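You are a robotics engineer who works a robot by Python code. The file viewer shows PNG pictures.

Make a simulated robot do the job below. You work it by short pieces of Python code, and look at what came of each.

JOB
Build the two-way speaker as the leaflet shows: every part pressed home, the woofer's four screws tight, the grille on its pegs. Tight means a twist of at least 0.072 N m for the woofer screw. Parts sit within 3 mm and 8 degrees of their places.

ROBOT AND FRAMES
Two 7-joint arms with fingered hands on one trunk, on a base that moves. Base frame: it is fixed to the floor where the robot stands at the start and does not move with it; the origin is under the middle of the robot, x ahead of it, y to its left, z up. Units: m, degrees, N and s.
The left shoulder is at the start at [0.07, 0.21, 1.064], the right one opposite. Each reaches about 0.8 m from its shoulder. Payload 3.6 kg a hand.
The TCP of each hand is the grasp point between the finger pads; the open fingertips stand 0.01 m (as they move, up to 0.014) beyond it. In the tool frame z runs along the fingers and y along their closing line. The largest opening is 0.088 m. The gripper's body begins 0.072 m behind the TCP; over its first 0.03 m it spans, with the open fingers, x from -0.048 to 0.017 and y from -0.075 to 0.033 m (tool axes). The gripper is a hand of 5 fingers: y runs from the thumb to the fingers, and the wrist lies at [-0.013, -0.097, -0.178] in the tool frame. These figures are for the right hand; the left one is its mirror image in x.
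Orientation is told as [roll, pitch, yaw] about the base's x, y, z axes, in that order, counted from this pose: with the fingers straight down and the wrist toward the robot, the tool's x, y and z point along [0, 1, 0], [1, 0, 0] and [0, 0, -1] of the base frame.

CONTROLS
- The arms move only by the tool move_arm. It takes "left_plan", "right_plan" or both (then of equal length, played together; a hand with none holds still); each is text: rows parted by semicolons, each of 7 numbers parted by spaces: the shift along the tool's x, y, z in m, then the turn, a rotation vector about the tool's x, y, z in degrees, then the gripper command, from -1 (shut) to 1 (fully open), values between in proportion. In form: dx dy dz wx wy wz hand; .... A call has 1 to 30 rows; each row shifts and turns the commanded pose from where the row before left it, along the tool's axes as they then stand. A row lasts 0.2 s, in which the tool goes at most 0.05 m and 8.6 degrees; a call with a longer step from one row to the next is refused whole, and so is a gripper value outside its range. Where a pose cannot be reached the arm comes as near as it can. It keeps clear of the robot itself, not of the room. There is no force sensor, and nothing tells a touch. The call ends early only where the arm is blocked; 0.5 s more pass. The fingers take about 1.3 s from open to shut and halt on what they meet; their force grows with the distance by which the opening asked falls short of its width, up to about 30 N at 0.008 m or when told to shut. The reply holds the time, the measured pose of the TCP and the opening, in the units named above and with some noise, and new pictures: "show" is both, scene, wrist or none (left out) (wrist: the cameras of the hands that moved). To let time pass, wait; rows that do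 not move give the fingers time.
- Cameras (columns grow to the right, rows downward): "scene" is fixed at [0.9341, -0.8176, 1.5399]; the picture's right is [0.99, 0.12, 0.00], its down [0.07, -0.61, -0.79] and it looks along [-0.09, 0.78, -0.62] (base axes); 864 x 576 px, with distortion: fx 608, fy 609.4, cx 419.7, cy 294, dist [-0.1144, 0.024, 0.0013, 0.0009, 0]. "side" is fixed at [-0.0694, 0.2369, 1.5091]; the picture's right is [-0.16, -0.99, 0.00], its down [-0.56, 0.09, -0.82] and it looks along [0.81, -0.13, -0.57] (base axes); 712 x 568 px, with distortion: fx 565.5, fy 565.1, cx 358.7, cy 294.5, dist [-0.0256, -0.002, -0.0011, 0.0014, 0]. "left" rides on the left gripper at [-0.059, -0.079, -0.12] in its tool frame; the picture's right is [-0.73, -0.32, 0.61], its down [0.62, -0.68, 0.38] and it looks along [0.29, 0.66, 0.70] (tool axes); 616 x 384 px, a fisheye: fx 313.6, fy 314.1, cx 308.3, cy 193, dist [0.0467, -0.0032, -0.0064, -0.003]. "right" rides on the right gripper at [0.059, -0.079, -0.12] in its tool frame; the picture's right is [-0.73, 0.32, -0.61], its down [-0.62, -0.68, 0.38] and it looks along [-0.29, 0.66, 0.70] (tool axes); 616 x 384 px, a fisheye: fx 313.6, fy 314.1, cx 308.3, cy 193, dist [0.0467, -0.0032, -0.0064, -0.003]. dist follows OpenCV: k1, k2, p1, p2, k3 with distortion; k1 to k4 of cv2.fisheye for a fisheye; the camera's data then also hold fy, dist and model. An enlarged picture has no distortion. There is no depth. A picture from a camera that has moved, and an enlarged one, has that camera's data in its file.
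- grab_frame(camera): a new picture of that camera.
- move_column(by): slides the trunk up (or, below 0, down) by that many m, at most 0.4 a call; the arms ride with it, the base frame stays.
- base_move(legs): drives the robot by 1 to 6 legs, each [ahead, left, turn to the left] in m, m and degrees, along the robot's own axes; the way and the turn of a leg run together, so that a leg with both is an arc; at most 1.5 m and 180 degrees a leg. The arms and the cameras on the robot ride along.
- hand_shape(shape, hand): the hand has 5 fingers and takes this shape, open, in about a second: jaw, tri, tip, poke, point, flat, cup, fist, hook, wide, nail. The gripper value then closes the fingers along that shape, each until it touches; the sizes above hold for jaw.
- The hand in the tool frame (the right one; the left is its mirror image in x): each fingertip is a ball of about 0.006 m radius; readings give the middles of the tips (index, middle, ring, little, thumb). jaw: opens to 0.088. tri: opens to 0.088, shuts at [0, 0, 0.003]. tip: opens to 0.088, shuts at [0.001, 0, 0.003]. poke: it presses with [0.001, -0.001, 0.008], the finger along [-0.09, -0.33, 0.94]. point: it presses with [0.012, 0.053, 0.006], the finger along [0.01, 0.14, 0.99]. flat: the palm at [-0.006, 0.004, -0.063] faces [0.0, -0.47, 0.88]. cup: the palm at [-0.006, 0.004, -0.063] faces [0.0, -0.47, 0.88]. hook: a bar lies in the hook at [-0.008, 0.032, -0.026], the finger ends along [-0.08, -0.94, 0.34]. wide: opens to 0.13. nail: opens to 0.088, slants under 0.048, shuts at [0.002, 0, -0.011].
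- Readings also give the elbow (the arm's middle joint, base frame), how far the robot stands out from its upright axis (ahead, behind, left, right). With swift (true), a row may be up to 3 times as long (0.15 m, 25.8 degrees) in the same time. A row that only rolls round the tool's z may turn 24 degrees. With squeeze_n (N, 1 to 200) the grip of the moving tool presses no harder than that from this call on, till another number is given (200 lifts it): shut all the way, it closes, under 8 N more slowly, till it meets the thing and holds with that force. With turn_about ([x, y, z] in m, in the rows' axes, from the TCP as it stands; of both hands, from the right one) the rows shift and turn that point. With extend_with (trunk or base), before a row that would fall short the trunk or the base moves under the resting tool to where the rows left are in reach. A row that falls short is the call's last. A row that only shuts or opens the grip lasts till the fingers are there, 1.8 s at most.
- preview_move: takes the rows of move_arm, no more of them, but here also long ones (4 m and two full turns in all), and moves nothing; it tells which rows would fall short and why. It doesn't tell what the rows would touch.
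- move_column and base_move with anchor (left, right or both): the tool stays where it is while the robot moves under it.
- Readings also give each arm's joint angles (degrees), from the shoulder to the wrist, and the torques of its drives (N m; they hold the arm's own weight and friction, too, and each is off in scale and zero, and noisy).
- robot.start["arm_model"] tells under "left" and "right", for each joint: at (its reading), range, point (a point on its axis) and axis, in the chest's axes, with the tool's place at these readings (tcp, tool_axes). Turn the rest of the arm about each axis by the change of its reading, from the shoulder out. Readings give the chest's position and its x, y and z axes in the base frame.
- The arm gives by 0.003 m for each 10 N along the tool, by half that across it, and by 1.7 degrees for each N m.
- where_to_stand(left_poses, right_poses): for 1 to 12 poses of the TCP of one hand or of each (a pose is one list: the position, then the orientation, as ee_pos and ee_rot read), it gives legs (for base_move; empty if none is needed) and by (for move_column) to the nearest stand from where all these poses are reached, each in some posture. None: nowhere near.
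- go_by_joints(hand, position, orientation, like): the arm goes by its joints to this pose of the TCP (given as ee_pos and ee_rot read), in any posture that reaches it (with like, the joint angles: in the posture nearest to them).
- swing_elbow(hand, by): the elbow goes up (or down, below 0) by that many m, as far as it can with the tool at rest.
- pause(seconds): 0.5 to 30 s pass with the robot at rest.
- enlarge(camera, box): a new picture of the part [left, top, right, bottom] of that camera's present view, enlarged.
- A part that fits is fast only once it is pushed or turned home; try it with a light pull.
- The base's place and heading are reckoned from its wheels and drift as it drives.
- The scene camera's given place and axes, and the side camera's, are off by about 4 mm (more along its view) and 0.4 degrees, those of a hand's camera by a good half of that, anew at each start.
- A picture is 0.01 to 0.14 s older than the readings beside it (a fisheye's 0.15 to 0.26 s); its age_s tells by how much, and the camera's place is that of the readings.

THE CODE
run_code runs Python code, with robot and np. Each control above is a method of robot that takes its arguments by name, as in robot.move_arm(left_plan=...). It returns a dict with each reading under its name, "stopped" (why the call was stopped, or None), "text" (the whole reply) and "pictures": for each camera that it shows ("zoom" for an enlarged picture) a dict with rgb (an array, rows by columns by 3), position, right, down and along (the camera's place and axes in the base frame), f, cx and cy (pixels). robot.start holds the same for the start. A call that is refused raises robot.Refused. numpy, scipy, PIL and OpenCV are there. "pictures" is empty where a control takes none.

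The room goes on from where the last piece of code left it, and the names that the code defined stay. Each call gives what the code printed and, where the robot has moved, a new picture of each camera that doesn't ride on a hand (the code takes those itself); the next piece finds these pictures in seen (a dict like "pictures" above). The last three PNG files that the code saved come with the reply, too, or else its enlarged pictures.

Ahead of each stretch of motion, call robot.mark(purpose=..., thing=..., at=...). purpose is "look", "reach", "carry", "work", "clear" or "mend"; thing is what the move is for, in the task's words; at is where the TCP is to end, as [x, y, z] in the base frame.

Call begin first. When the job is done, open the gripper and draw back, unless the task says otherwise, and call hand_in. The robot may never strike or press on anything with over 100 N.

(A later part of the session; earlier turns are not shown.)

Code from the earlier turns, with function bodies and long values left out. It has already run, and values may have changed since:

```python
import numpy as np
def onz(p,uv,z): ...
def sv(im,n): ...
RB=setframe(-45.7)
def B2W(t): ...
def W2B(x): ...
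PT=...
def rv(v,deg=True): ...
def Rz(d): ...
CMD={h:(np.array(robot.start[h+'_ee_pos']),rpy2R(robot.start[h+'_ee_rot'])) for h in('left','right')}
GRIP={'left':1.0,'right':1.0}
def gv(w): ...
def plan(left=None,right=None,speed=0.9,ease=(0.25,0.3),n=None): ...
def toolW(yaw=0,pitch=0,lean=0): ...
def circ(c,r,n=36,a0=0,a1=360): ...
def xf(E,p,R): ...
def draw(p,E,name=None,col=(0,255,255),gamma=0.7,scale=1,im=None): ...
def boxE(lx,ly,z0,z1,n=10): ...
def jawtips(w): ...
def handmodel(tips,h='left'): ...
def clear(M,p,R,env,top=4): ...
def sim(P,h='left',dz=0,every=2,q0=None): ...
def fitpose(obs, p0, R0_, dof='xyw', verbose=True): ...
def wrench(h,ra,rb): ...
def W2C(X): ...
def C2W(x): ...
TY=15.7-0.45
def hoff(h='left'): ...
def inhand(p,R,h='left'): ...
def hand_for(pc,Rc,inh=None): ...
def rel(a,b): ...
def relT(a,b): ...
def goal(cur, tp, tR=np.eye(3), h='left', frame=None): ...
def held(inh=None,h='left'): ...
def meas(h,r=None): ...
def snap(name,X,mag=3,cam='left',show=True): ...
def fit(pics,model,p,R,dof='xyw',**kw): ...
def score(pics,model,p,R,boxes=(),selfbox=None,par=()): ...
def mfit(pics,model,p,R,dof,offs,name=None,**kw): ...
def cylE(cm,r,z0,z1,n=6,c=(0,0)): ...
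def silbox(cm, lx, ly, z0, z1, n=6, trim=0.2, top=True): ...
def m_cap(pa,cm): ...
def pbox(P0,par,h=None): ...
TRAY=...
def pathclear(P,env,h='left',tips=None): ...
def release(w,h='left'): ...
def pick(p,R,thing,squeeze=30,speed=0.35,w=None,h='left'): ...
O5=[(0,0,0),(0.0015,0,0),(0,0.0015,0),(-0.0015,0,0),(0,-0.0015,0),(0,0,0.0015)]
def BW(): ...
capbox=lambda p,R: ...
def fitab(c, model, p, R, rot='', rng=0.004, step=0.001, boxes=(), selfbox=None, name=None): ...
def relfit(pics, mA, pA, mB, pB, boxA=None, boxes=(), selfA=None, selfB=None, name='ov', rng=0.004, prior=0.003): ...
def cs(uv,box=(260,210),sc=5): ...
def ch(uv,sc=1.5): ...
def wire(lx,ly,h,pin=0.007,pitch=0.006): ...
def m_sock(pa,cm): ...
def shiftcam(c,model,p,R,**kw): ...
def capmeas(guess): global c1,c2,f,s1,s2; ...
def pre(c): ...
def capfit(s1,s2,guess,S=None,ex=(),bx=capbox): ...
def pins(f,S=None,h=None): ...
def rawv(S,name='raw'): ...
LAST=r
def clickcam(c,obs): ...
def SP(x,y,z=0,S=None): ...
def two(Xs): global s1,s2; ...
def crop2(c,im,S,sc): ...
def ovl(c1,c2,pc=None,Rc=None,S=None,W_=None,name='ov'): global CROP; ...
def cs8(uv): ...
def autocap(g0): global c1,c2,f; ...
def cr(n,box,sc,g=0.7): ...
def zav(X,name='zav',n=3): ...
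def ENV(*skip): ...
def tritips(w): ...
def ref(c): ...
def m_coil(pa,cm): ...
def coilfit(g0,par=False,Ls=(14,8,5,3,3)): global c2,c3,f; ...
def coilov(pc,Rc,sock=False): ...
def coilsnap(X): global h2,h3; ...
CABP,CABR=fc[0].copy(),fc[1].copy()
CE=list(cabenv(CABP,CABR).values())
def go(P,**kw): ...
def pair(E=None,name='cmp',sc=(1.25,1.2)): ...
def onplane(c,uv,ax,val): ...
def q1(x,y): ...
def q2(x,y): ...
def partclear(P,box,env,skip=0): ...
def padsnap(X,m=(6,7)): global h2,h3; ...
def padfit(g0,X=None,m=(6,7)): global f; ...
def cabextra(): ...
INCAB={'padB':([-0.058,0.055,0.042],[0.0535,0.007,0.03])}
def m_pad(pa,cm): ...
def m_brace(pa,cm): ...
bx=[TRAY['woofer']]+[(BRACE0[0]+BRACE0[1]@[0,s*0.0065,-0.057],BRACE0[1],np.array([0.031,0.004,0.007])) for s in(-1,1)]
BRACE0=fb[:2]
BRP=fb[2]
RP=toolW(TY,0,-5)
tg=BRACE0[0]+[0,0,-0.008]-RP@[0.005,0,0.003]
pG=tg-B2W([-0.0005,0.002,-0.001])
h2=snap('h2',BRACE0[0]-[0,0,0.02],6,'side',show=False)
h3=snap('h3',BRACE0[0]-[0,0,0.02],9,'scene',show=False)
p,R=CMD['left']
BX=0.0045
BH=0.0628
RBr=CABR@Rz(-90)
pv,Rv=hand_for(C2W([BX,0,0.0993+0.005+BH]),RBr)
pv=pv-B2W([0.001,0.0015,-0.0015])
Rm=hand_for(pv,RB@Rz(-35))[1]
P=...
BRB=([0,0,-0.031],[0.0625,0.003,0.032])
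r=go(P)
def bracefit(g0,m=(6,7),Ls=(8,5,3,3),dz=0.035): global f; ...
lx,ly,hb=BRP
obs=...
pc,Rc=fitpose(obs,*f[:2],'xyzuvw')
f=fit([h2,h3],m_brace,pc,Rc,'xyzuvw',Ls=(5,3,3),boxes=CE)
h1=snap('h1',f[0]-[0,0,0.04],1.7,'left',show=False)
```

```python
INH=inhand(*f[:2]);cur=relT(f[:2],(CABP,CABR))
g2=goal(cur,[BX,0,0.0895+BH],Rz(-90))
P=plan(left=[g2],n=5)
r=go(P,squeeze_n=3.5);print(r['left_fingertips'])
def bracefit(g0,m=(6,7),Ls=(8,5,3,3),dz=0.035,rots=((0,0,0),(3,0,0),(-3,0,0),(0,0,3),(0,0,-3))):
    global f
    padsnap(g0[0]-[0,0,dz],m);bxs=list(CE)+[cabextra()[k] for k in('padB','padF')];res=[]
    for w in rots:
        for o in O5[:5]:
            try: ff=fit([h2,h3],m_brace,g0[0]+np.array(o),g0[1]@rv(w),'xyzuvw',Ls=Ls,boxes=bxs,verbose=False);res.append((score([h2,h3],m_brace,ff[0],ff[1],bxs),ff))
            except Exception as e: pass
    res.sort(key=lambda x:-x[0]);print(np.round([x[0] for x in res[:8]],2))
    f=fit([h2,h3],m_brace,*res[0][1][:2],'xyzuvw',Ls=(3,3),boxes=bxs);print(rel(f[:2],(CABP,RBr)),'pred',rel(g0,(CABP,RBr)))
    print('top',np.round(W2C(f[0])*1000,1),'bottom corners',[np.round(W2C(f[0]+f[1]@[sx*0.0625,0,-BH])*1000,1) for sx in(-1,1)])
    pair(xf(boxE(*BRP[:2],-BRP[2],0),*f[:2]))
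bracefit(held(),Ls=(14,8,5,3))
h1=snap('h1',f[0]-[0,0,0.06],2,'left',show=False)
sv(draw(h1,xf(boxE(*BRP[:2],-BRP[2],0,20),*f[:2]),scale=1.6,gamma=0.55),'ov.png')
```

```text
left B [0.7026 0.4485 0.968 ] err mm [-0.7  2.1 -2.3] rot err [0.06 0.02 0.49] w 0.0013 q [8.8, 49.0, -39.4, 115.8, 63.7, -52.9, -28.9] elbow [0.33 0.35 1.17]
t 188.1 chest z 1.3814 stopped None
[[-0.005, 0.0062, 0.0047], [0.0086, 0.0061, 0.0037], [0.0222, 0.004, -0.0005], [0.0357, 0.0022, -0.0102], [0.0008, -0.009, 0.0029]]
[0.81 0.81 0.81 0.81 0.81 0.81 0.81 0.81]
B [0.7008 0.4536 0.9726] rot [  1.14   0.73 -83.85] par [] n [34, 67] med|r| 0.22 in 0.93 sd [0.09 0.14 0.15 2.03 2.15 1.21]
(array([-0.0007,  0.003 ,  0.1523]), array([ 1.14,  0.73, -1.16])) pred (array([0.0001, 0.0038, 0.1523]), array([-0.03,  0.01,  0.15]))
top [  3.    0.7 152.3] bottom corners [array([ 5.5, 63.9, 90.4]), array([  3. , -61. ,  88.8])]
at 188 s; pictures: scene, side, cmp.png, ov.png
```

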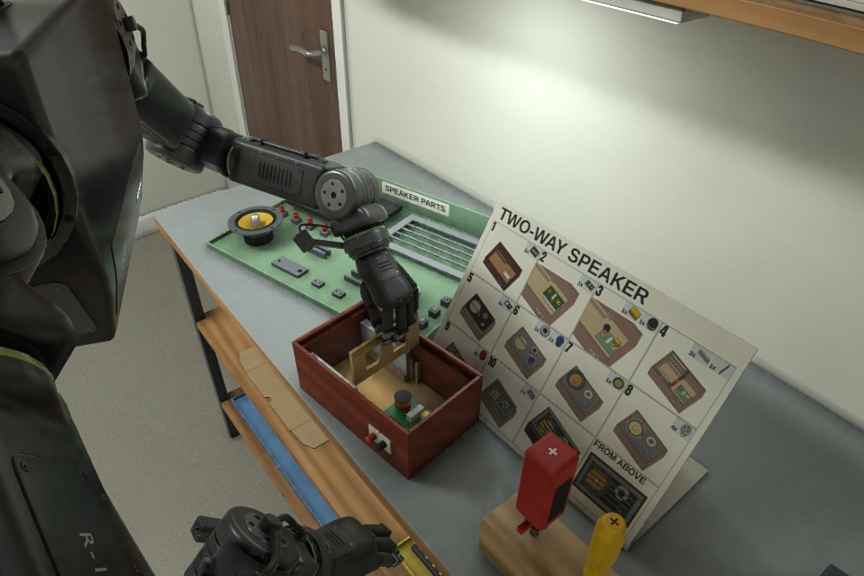

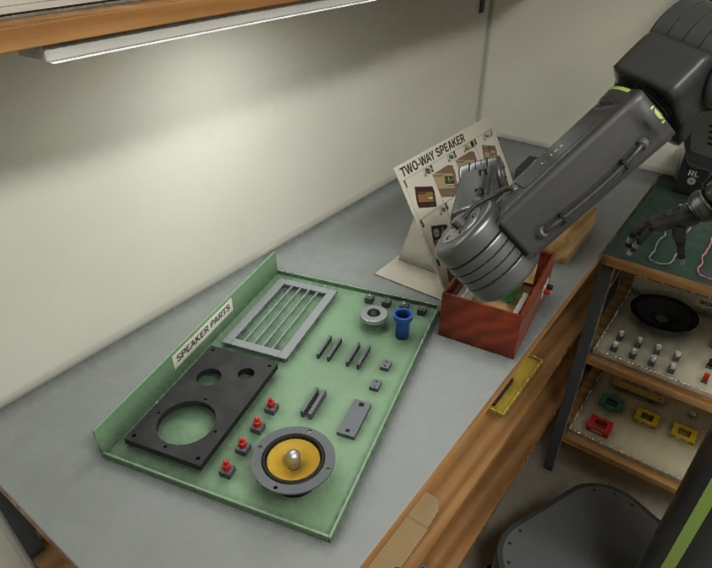

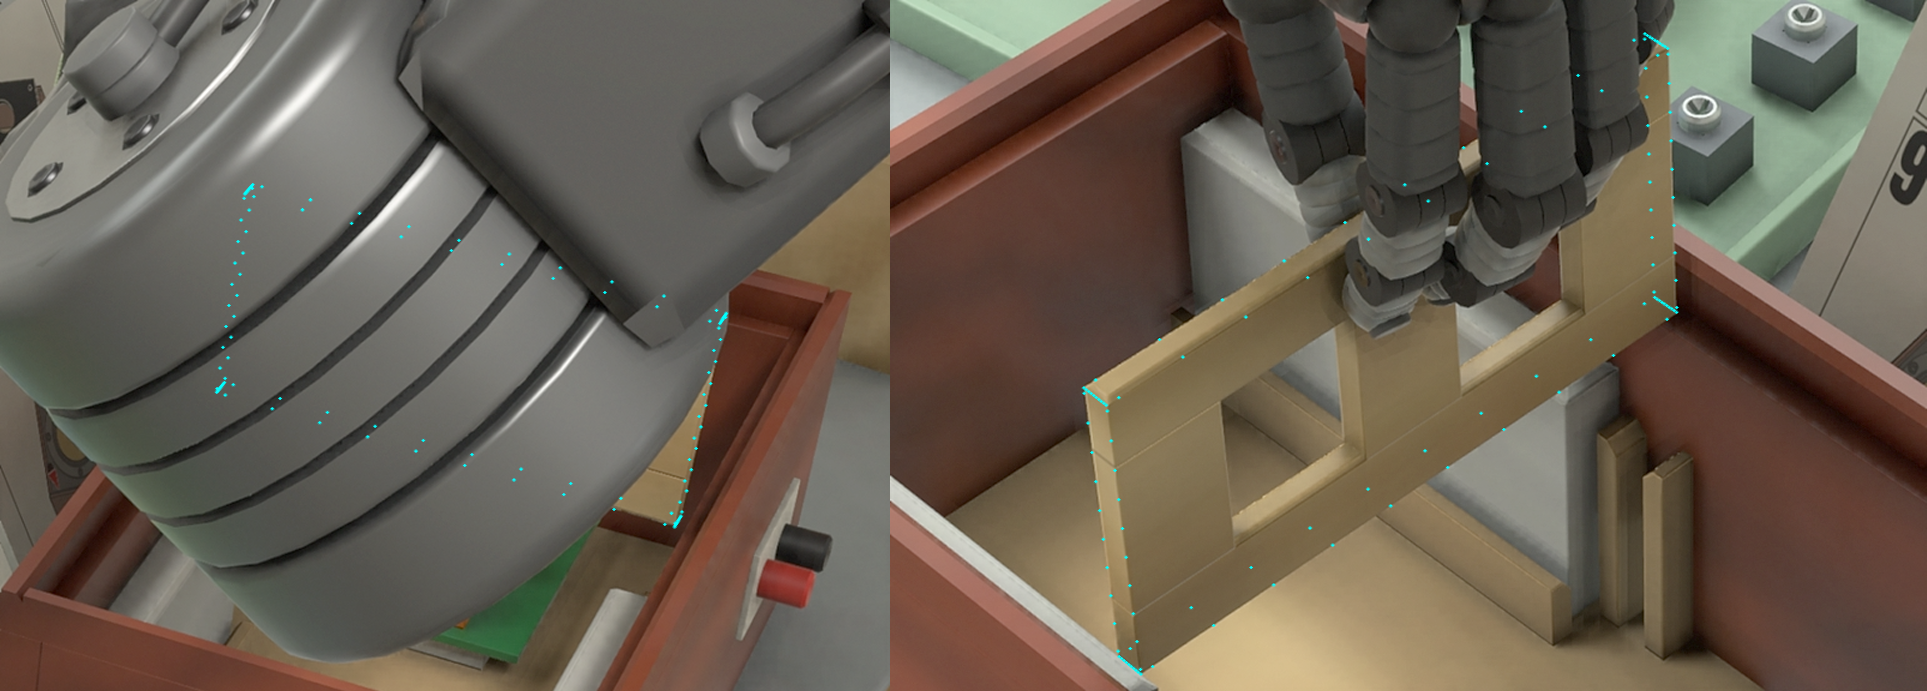

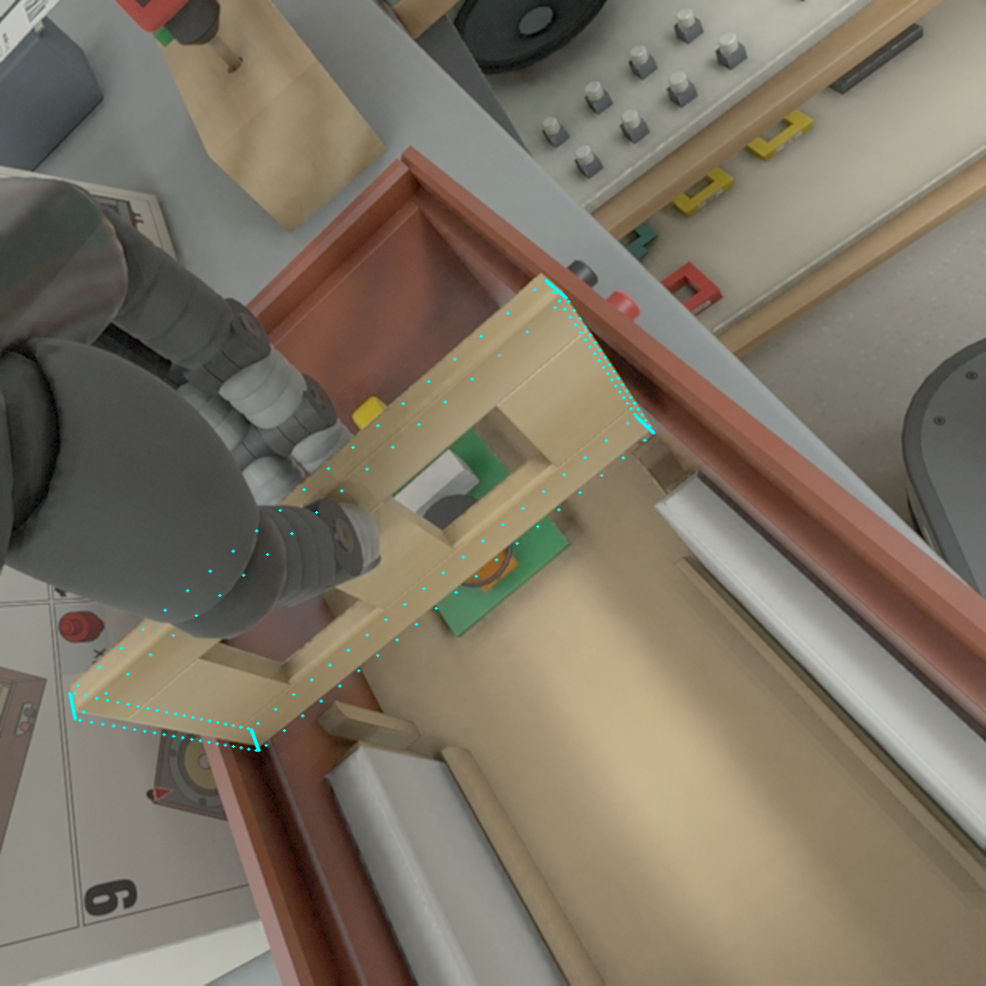

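```python
INH=inhand(*f[:2]);cur=relT(f[:2],(CABP,CABR))
g1=goal(cur,[BX+0.0003,-0.0002,0.088+BH],Rz(-90));g2=goal(cur,[BX+0.0003,-0.0002,0.080+BH],Rz(-90));g3=goal(cur,[BX+0.0003,-0.0002,0.062+BH],Rz(-90))
G_=GRIP['left']
P={'left':plan(left=[g1],n=2)['left']+[(g2[0]+[0,0,0.004],g2[1],G_),(g2[0]-[0,0,0.003],g2[1],G_),(g3[0]+[0,0,0.006],g3[1],G_),(g3[0],g3[1],G_)]}
r=go(P);print(r['left_fingertips'])
bracefit(held(),Ls=(14,8,5,3),m=(8,7))
h1=snap('h1',f[0]-[0,0,0.06],2,'left',show=False)
sv(draw(h1,None,scale=1.6,gamma=0.55),'ov.png')
```

```text
left B [0.7053 0.4472 0.9409] err mm [ 0.1  1.5 -1.9] rot err [0.15 0.17 0.29] w 0.0009 q [8.6, 46.4, -41.2, 111.2, 61.9, -51.6, -29.9] elbow [0.34 0.34 1.16]
t 189.9 chest z 1.3814 stopped None
[[-0.005, 0.0062, 0.0047], [0.0086, 0.0061, 0.0037], [0.0222, 0.004, -0.0005], [0.0357, 0.0022, -0.0102], [0.0008, -0.009, 0.0029]]
[0.81 0.81 0.78 0.78 0.78 0.78 0.78 0.77]
B [0.7033 0.4526 0.9443] rot [  0.71   0.11 -82.76] par [] n [14, 43] med|r| 0.28 in 0.88 sd [0.1  0.2  0.22 1.98 2.79 1.36]
(array([0.0006, 0.0054, 0.1241]), array([ 0.71,  0.11, -0.08])) pred (array([0.0009, 0.0055, 0.1253]), array([-0.13,  0.1 , -0.2 ]))
top [  5.4  -0.6 124.1] bottom corners [array([ 6.2, 62.1, 61.4]), array([  6.1, -62.9,  61.1])]
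at 190 s; pictures: scene, side, cmp.png, ov.png
```

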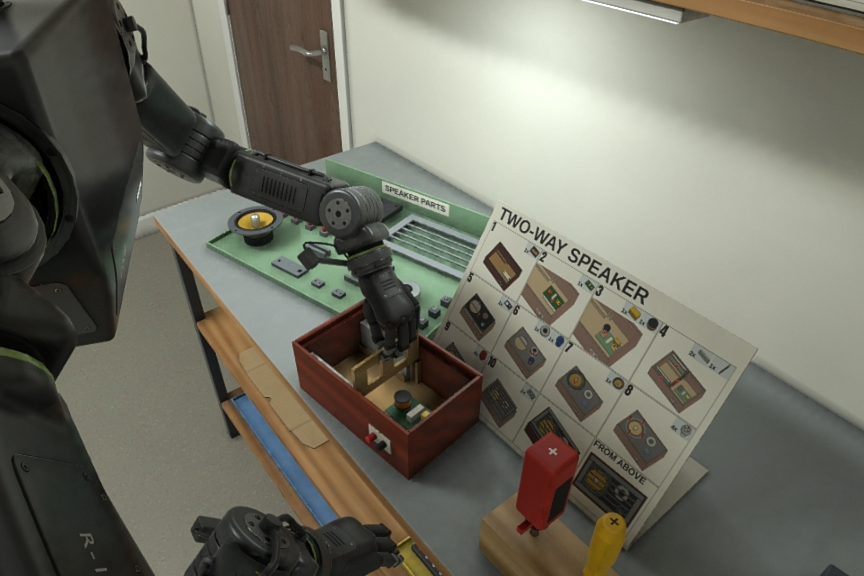

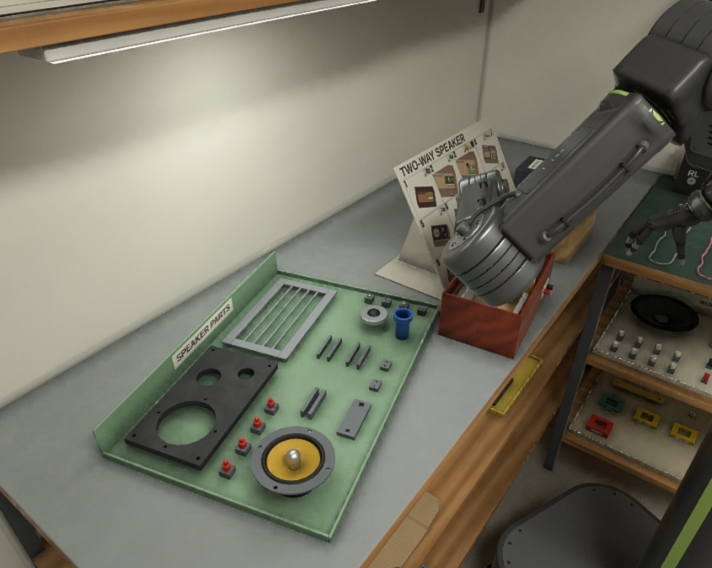

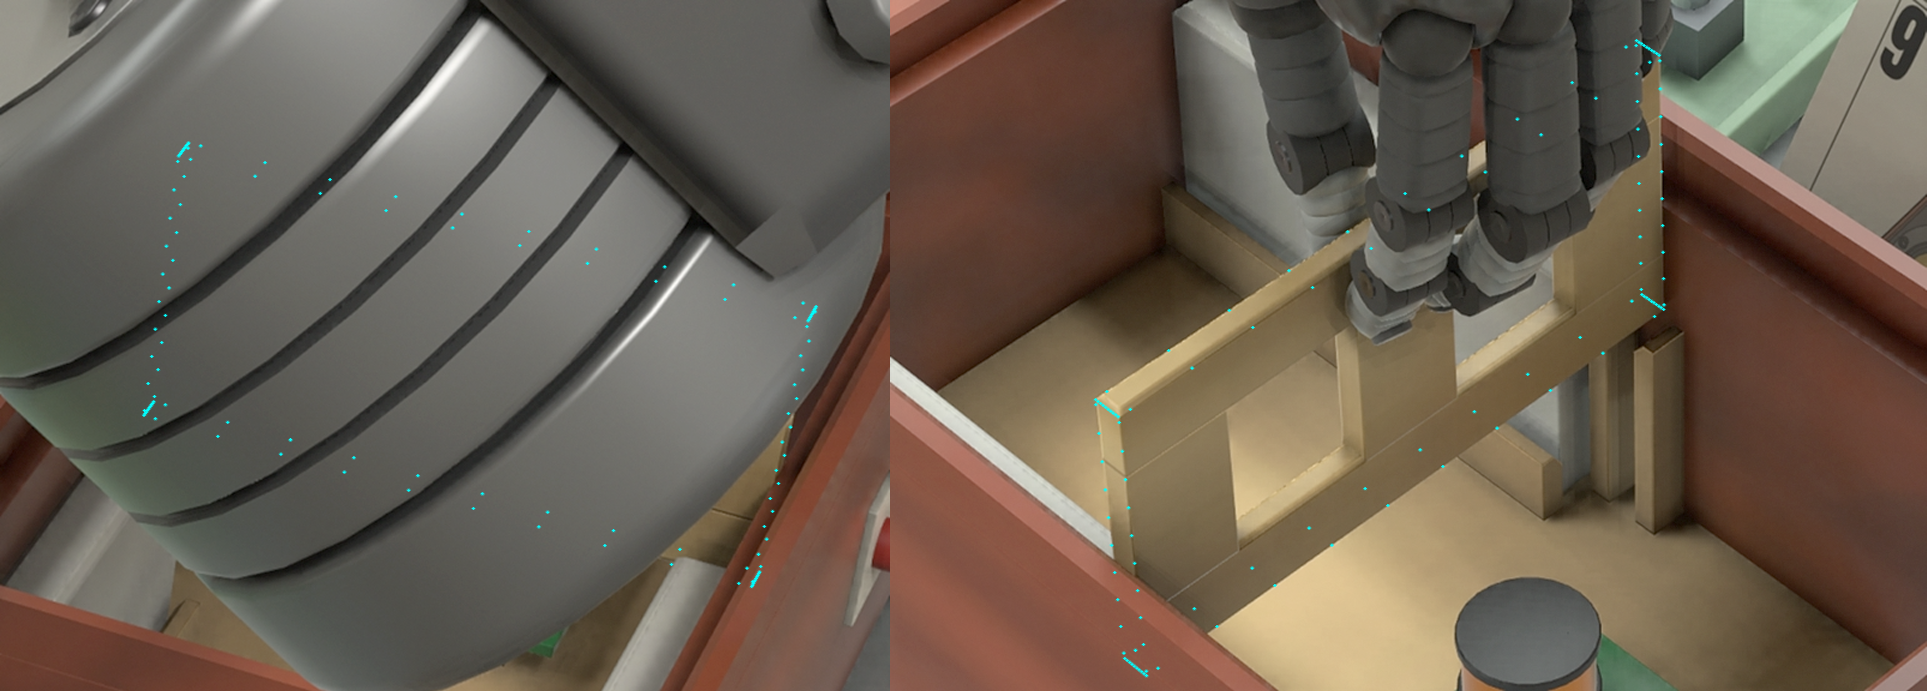

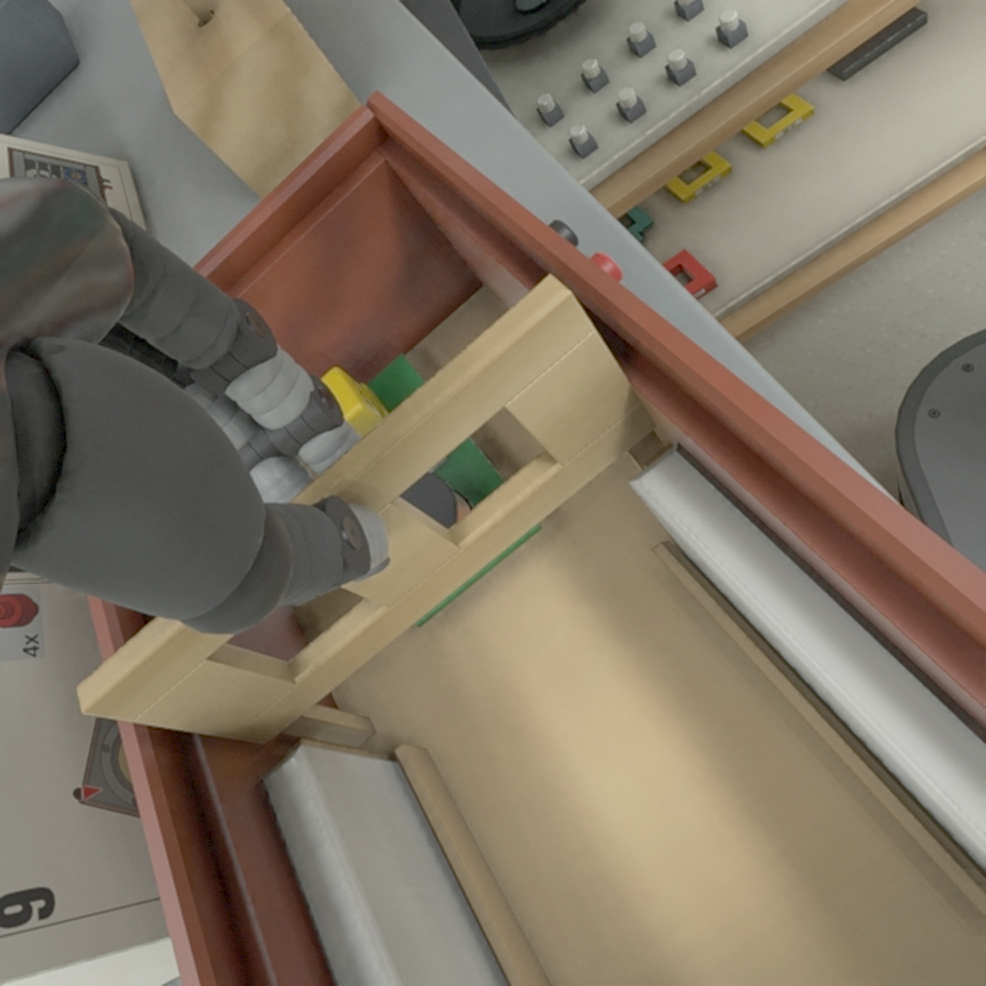

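```python
INH=inhand(*f[:2]);cur=relT(f[:2],(CABP,CABR))
g1=goal(cur,[BX+0.0003,-0.0002,0.054+BH],Rz(-90)@rv([0.3,0,0]));g3=goal(cur,[BX+0.0003,-0.0002,0.0095+BH],Rz(-90)@rv([0.3,0,0]))
print(clear(handmodel(LAST['left_fingertips']),g3[0]+hoff(),g3[1],ENV(),2))
P=plan(left=[g1,g3],n=10,ease=(0.35,0.3));r0=LAST
r=go(P);print(r['left_fingertips'],wrench('left',r0,r))
h3=snap('h3',C2W([BX,0.03,0.045]),9,'scene',show=False)
g0=(C2W([BX+0.0005,0,0.012+BH]),RBr);bxs=list(CE)+[cabextra()[k] for k in('padB','padF','coilin')]
sv(draw(h3,xf(boxE(*BRP[:2],-BRP[2],0,20),*g0),scale=1.8,gamma=0.55),'ov.png');print(rel(held(),(CABP,RBr)))
```

```text
[(14.8, 'middle', 'coilin'), (15.7, 'index', 'coilin')]
left B [0.7041 0.4479 0.8895] err mm [-0.5  1.9 -1.5] rot err [-0.09  0.03  0.12] w 0.0024 q [8.0, 42.6, -43.7, 101.4, 63.2, -46.9, -37.3] elbow [0.36 0.33 1.15]
t 192.4 chest z 1.3815 stopped None
[[-0.005, 0.0062, 0.0047], [0.0095, 0.0054, 0.0042], [0.0222, 0.004, -0.0005], [0.0357, 0.0022, -0.0102], [-0.0008, -0.009, 0.0014]] (array([ 1.4447,  0.105 , -0.268 ]), array([-0.2477,  0.7296, -0.2659]))
(array([-0.0003,  0.0043,  0.0726]), array([ 0.41, -0.26, -0.17]))
at 192 s; pictures: scene, side, ov.png
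```

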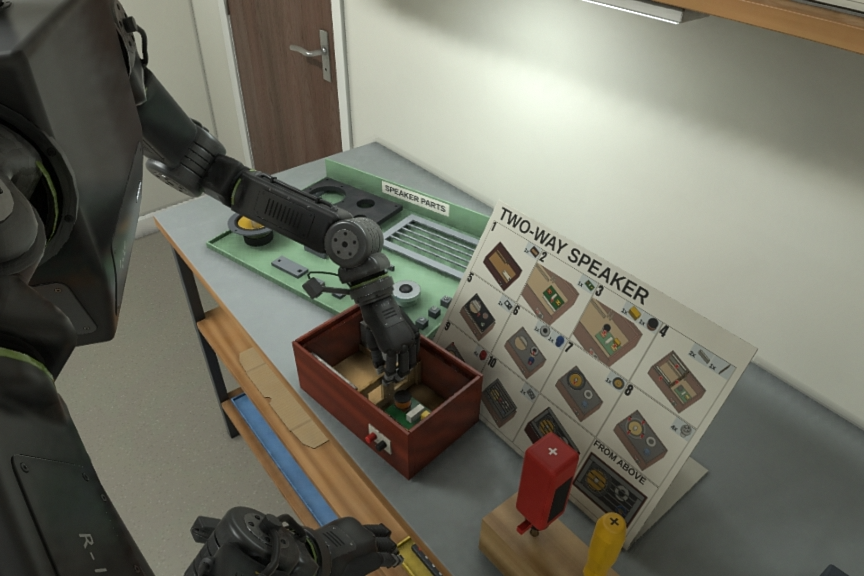

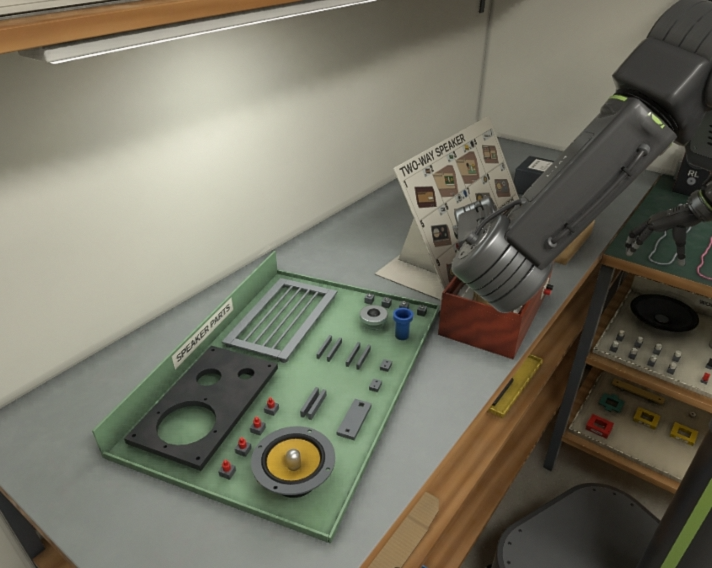

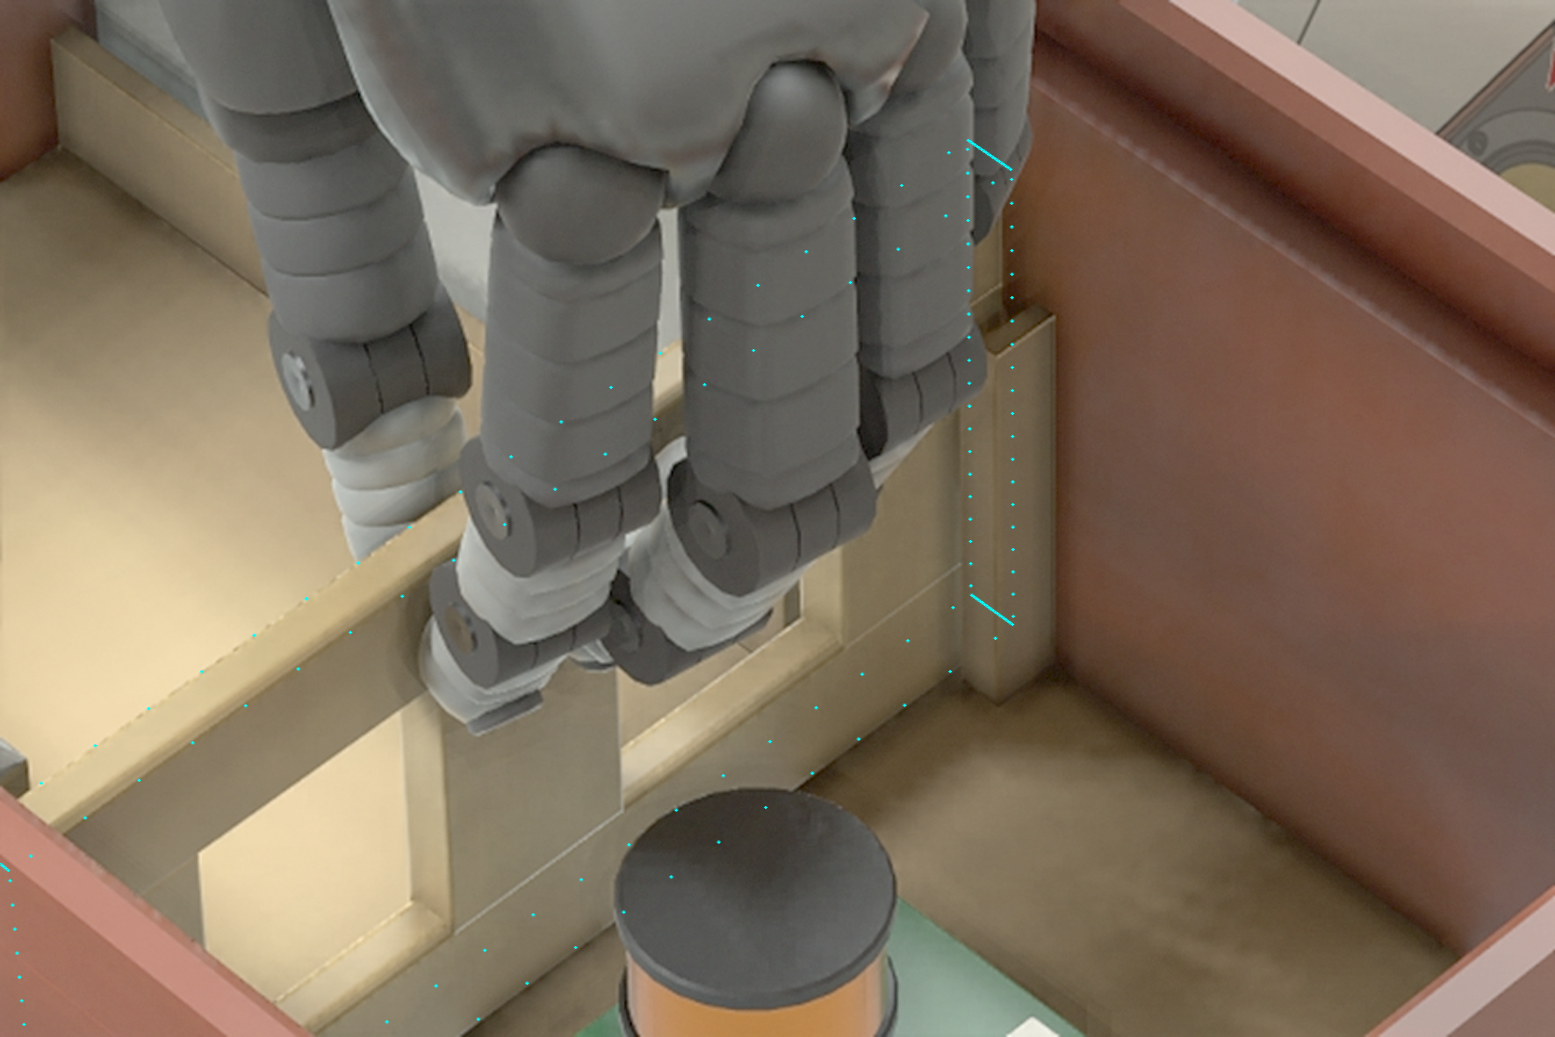

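```python
p,R=CMD['left'];r0=LAST
robot.mark(purpose='work',thing='brace',at=[float(x) for x in p-[0,0,0.004]])
r=go({'left':[(p-[0,0,z],R,-1) for z in(0.001,0.0025,0.004)]},squeeze_n=12);print(wrench('left',r0,r))
h3=snap('h3',C2W([BX,0.03,0.045]),9,'scene',show=False)
sv(draw(h3,xf(boxE(*BRP[:2],-BRP[2],0,20),*g0),scale=1.2,gamma=0.55),'ov.png')
print({k:np.round(W2B(v),4) for k,v in PT.items()})
bc=np.mean([PT[k] for k in('fFL','fFR','fBL','fBR')],0)
h2=snap('h2',bc,4.2,'side',show=False);h3=snap('h3',bc,6.5,'scene',show=False)
sv(draw(h2,None,scale=2,gamma=0.5),'b2.png');sv(draw(h3,None,scale=2,gamma=0.5),'b3.png')
```

```text
left B [0.7045 0.4486 0.8885] err mm [-0.1  2.6  1.5] rot err [0.04 0.07 0.09] w 0.0014 q [8.1, 42.4, -43.8, 101.0, 63.4, -46.7, -37.7] elbow [0.36 0.33 1.15]
t 193.3 chest z 1.3825 stopped None
(array([ 0.626 ,  2.0265, -8.4233]), array([-0.3809, -0.4534, -0.304 ]))
{'bFL': array([0.2525, 0.4718, 0.8336]), 'bBL': array([0.2398, 0.5176, 0.8336]), 'bBR': array([0.3212, 0.5398, 0.8337]), 'bFR': array([0.3333, 0.4936, 0.8338]), 'oL': array([0.2549, 0.4968, 0.8418]), 'oR': array([0.2659, 0.4997, 0.8423]), 'yL': array([0.307 , 0.511 , 0.8418]), 'yR': array([0.3182, 0.514 , 0.8422]), 'rFL': array([0.2857, 0.491 , 0.8468]), 'rFR': array([0.2945, 0.4933, 0.8473]), 'rBR': array([0.2874, 0.5202, 0.8474]), 'rBL': array([0.2786, 0.5179, 0.8469]), 'coil': array([0.3698, 0.5229, 0.8474]), 'wh3': array([0.1948, 0.5196, 0.8715]), 's1': array([0.6007, 0.5701, 0.8415]), 's2': array([0.5909, 0.6066, 0.8413]), 's3': array([0.5808, 0.6433, 0.8414]), 's4': array([0.5708, 0.6801, 0.8414]), 'port': array([0.5147, 0.5621, 0.8786]), 'tw': array([0.5147, 0.6287, 0.8499]), 'lf': array([0.6688, 0.7351, 0.8223]), 'p1': array([0.0921, 0.5928, 0.8514]), 'p2': array([0.1353,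 0.6045, 0.8512]), 'p3': array([0.179 , 0.6164, 0.8512]), 'p4': array([0.2222, 0.628 , 0.8512]), 'wh1': array([0.0921, 0.4918, 0.8714]), 'wh2': array([0.1297, 0.5568, 0.8715]), 'wh4': array([0.1573, 0.4545, 0.8715]), 'fFL': array([0.0731, 0.6311, 0.8474]), 'fsFL': array([0.123 , 0.6497, 0.8474]), 'fFR': array([0.282 , 0.6877, 0.8476]), 'dtop': array([1.0203, 0.4346, 1.0462]), 'dhole': array([1.0196, 0.4364, 0.8898]), 'cbFL': array([0.7159, 0.7862, 0.8203]), 'cbBL': array([0.717 , 0.9361, 0.8204]), 'ctBL': array([0.7162, 0.9353, 0.9194]), 'ctFL': array([0.7158, 0.788 , 0.9194]), 'ctBR': array([0.9681, 0.9349, 0.9194]), 'fBL': array([0.0425, 0.7431, 0.8475]), 'fBR': array([0.2516, 0.7996, 0.8475]), 'fsBL': array([0.0578, 0.687 , 0.8475]), 'fsBR': array([0.0953, 0.7522, 0.8475]), 'fsFR': array([0.1604, 0.7148, 0.8475]), 'KtFL': array([0.5651, 0.3566, 0.9194]), 'KtBL': array([0.5592, 0.5056, 0.9195]), 'KtBR': array([0.8099, 0.5135, 0.9193]), 'KtFR': array([0.8152, 0.365 , 0.9193]), 'KbFL': array([0.5649, 0.3562, 0.8203]), 'SFL': array([0.7138, 0.4217, 0.8397]), 'SBL': array([0.7127, 0.4498, 0.8397]), 'SHL': array([0.7211, 0.4363, 0.8399])}
at 193 s; pictures: scene, side, ov.png, b2.png, b3.png
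```

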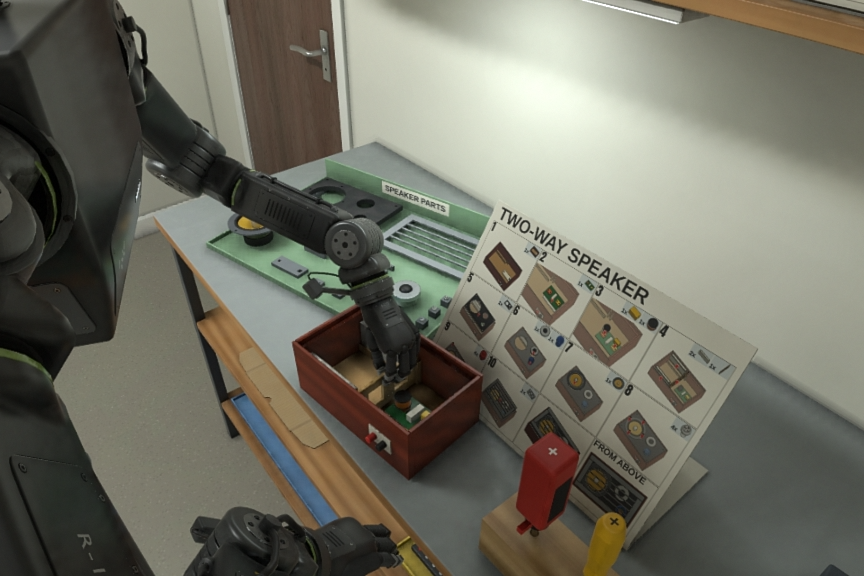

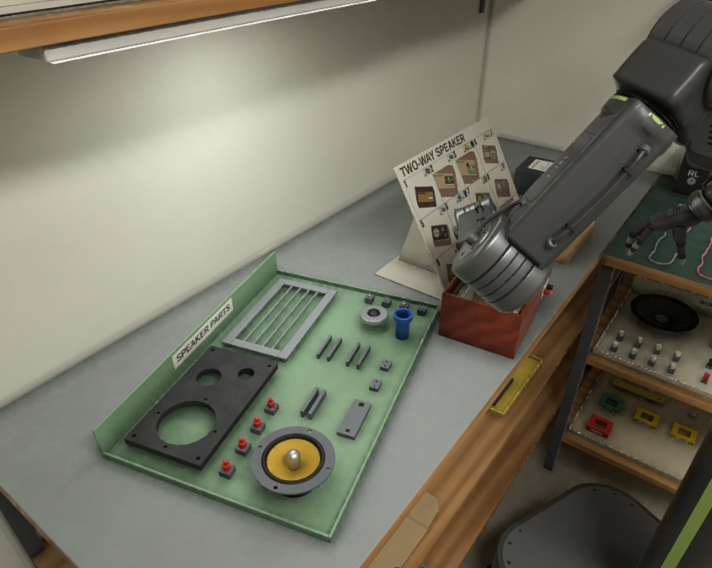

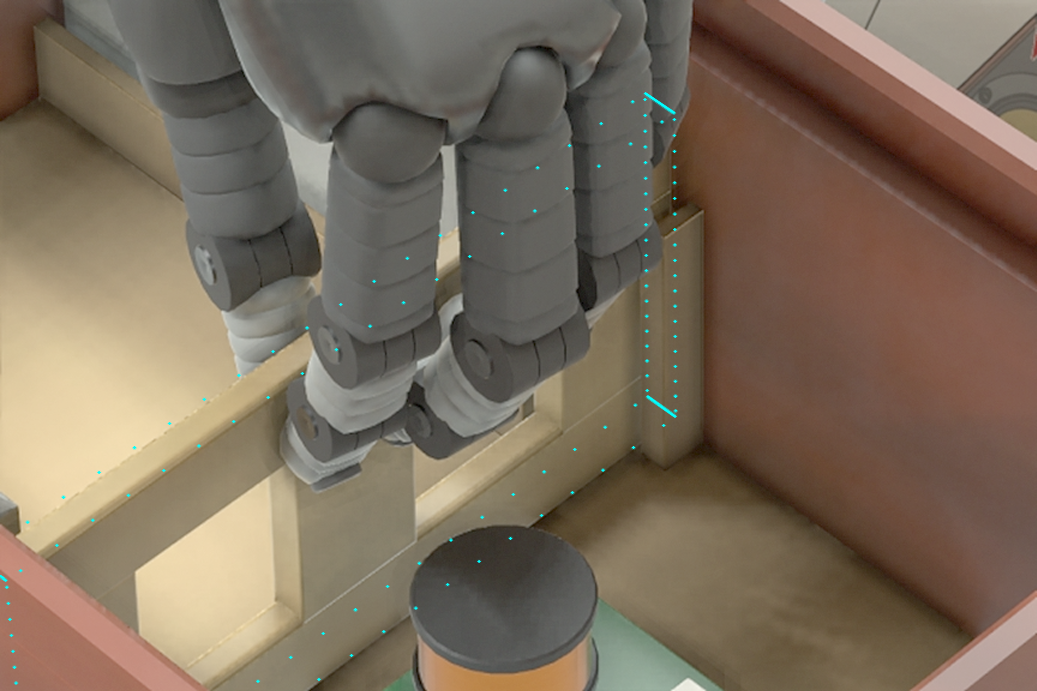

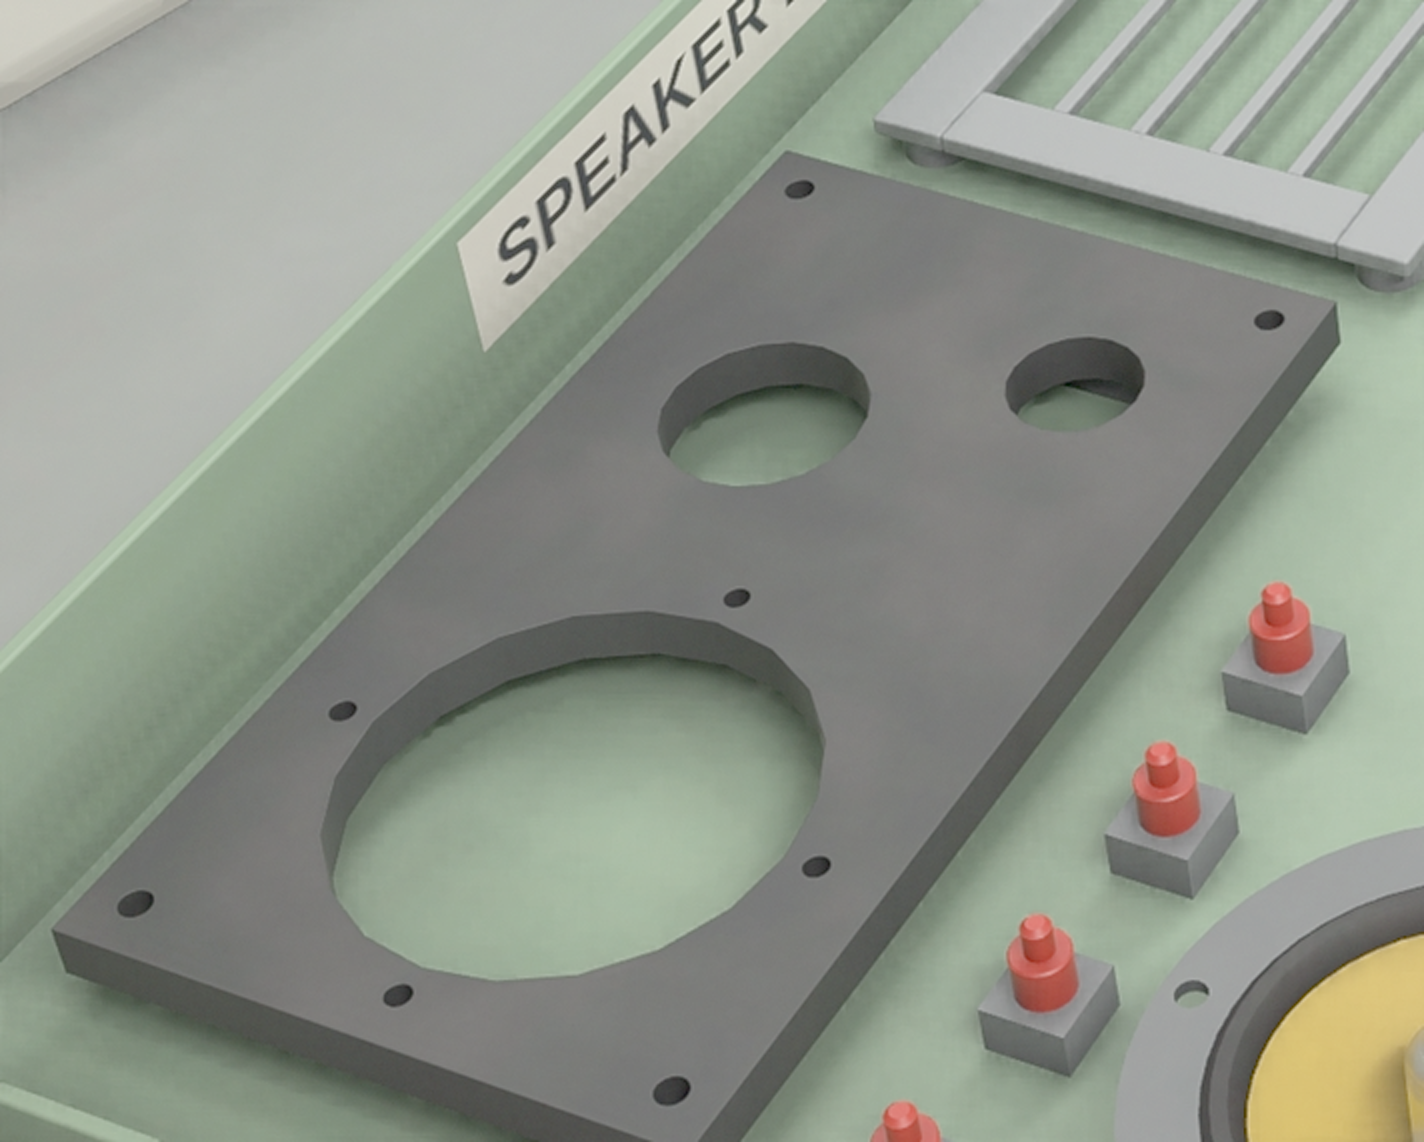

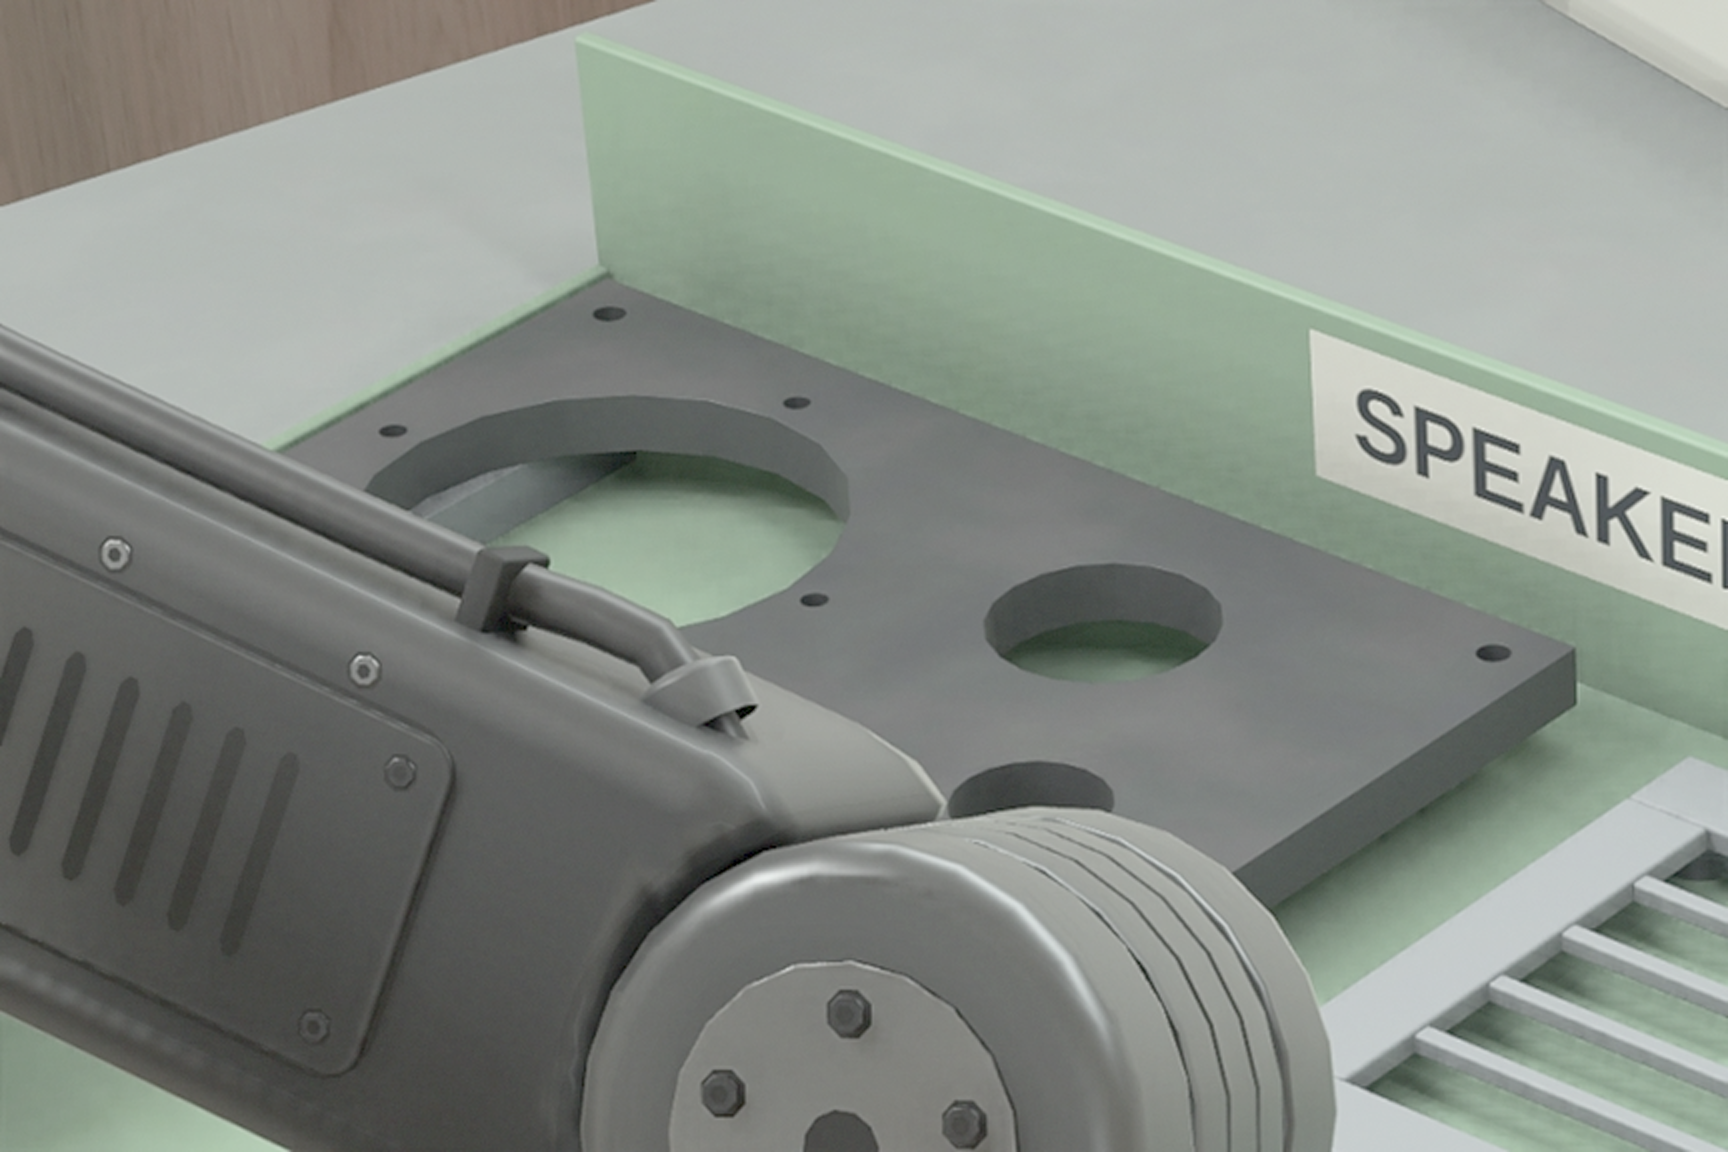

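```python
INCAB['brace']=([BX,0,0.044],[0.003,0.0625,0.032])
Rb0=RB@Rz(TY);zt=0.8475
def L2(uv): return np.round((onz(h2,ch(uv,2),zt)-bc)@Rb0*1000,1)
for nm,uv in dict(BL=(52,931),BR=(786,151),FR=(1337,301),wr=(690,617),wl=(450,977),wb=(385,706),wf=(770,872),tr=(808,344),tl=(720,485),tb=(680,390),tf=(850,440),pr=(1100,338),pl=(1050,431),pb=(1018,366),pf=(1132,403),pegBL=(135,903),pegFL=(671,1090),pegBR=(799,189),pegFR=(1268,320),sL=(398,995),sB=(342,711),sR=(736,598),sF=(816,866)).items(): print(nm,L2(uv)[:2],end='; ')
def m_baffle(pa,cm,holes=True):
    L,Wd,T,wx,wr,tx,ty,tr,px,py,pr=pa if len(pa) else BFP
    E=[silbox(cm,L,Wd,-T,0,n=16,trim=0.05,top=True),circ((wx,0,0),wr,40),circ((tx,ty,0),tr,24),circ((px,py,0),pr,20)]
    return np.vstack(E)
BFP=np.array([0.237,0.137,0.012,-0.055,0.0465,0.045,0.018,0.0205,0.075,-0.034,0.015])
```

```text
BL [-118.8   67.9]; BR [118.3  68.1]; FR [118.5 -68.5]; wr [-9.8  5.6]; wl [-101.4   -6. ]; wb [-51.   46.3]; wf [-59.5 -45.7]; tr [66.1 28.3]; tl [23.6 21.3]; tb [44.5 45.1]; tf [44.4  4.1]; pr [ 90.  -27.7]; pl [ 61.6 -32.6]; pb [ 76.3 -16.2]; pf [ 75. -44.]; pegBL [-108.    58.2]; pegFL [-108.2  -57.6]; pegBR [108.3  58.1]; pegFR [107.8 -57.8]; sL [-108.1    0.2]; sB [-55.1  53.2]; sR [-2.2  0.2]; sF [-55.2 -52.8];
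at 193 s; pictures: none, as the robot has not moved
```

```python
BFP=np.array([0.237,0.1366,0.012,-0.0552,0.0462,0.0447,0.0247,0.021,0.0757,-0.030,0.0143])
fB=fit([h2,h3],m_baffle,bc*[1,1,0]+[0,0,zt],Rb0,'xyzw',Ls=(8,5,3,3),par=list(BFP));print(fB[2]);BFP=np.array(fB[2]);BAF0=fB[:2]
pair(xf(m_baffle([],(h2['position']-BAF0[0])@BAF0[1]),*BAF0))
L,Wd,T,wx,wr,tx,ty,tr,px,py,pr=BFP
A=np.array([L*Wd,-np.pi*wr**2,-np.pi*tr**2,-np.pi*pr**2]);C=np.array([[0,0],[wx,0],[tx,ty],[px,py]]);com=A@C/A.sum();print('com',com,'vol l',A.sum()*T*1000)
for phi in(-10,-5,0,5,10,14):
    a=np.array([wx,0])+(wr-0.0)*np.array([np.cos(np.radians(phi)),np.sin(np.radians(phi))]);d=np.array([tx,ty])-a;n=np.linalg.norm(d);d/=n
    print(phi,'dir %.1f'%np.degrees(np.arctan2(d[1],d[0])),'web %.1f'%((n-tr)*1000),'com off %.1f'%(1000*np.cross(d,com-a)),'along %.1f'%(1000*d@(com-a)))
```

```text
B [0.1621 0.7153 0.8476] rot [ 0.   0.  15.2] par [ 0.2369  0.1367  0.0117 -0.055   0.0456  0.045   0.0249  0.0213  0.076  -0.03    0.0143] n [202, 74] med|r| 0.20 in 0.99 sd [0.06 0.06 0.07 0.82 0.13 0.13 0.15 0.18 0.12 0.15 0.16 0.1  0.2  0.19 0.12]
[ 0.2369  0.1367  0.0117 -0.055   0.0456  0.045   0.0249  0.0213  0.076  -0.03    0.0143]
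com [ 0.0104 -0.0007] vol l 0.27878434085192655
-10 dir 30.8 web 42.9 com off -4.3 along 21.3
-5 dir 27.9 web 40.5 com off -6.4 along 19.2
0 dir 24.6 web 38.6 com off -8.9 along 17.7
5 dir 21.0 web 37.2 com off -11.5 along 16.9
10 dir 17.2 web 36.4 com off -14.3 along 17.0
14 dir 14.0 web 36.2 com off -16.5 along 17.7
at 193 s; pictures: cmp.png
```

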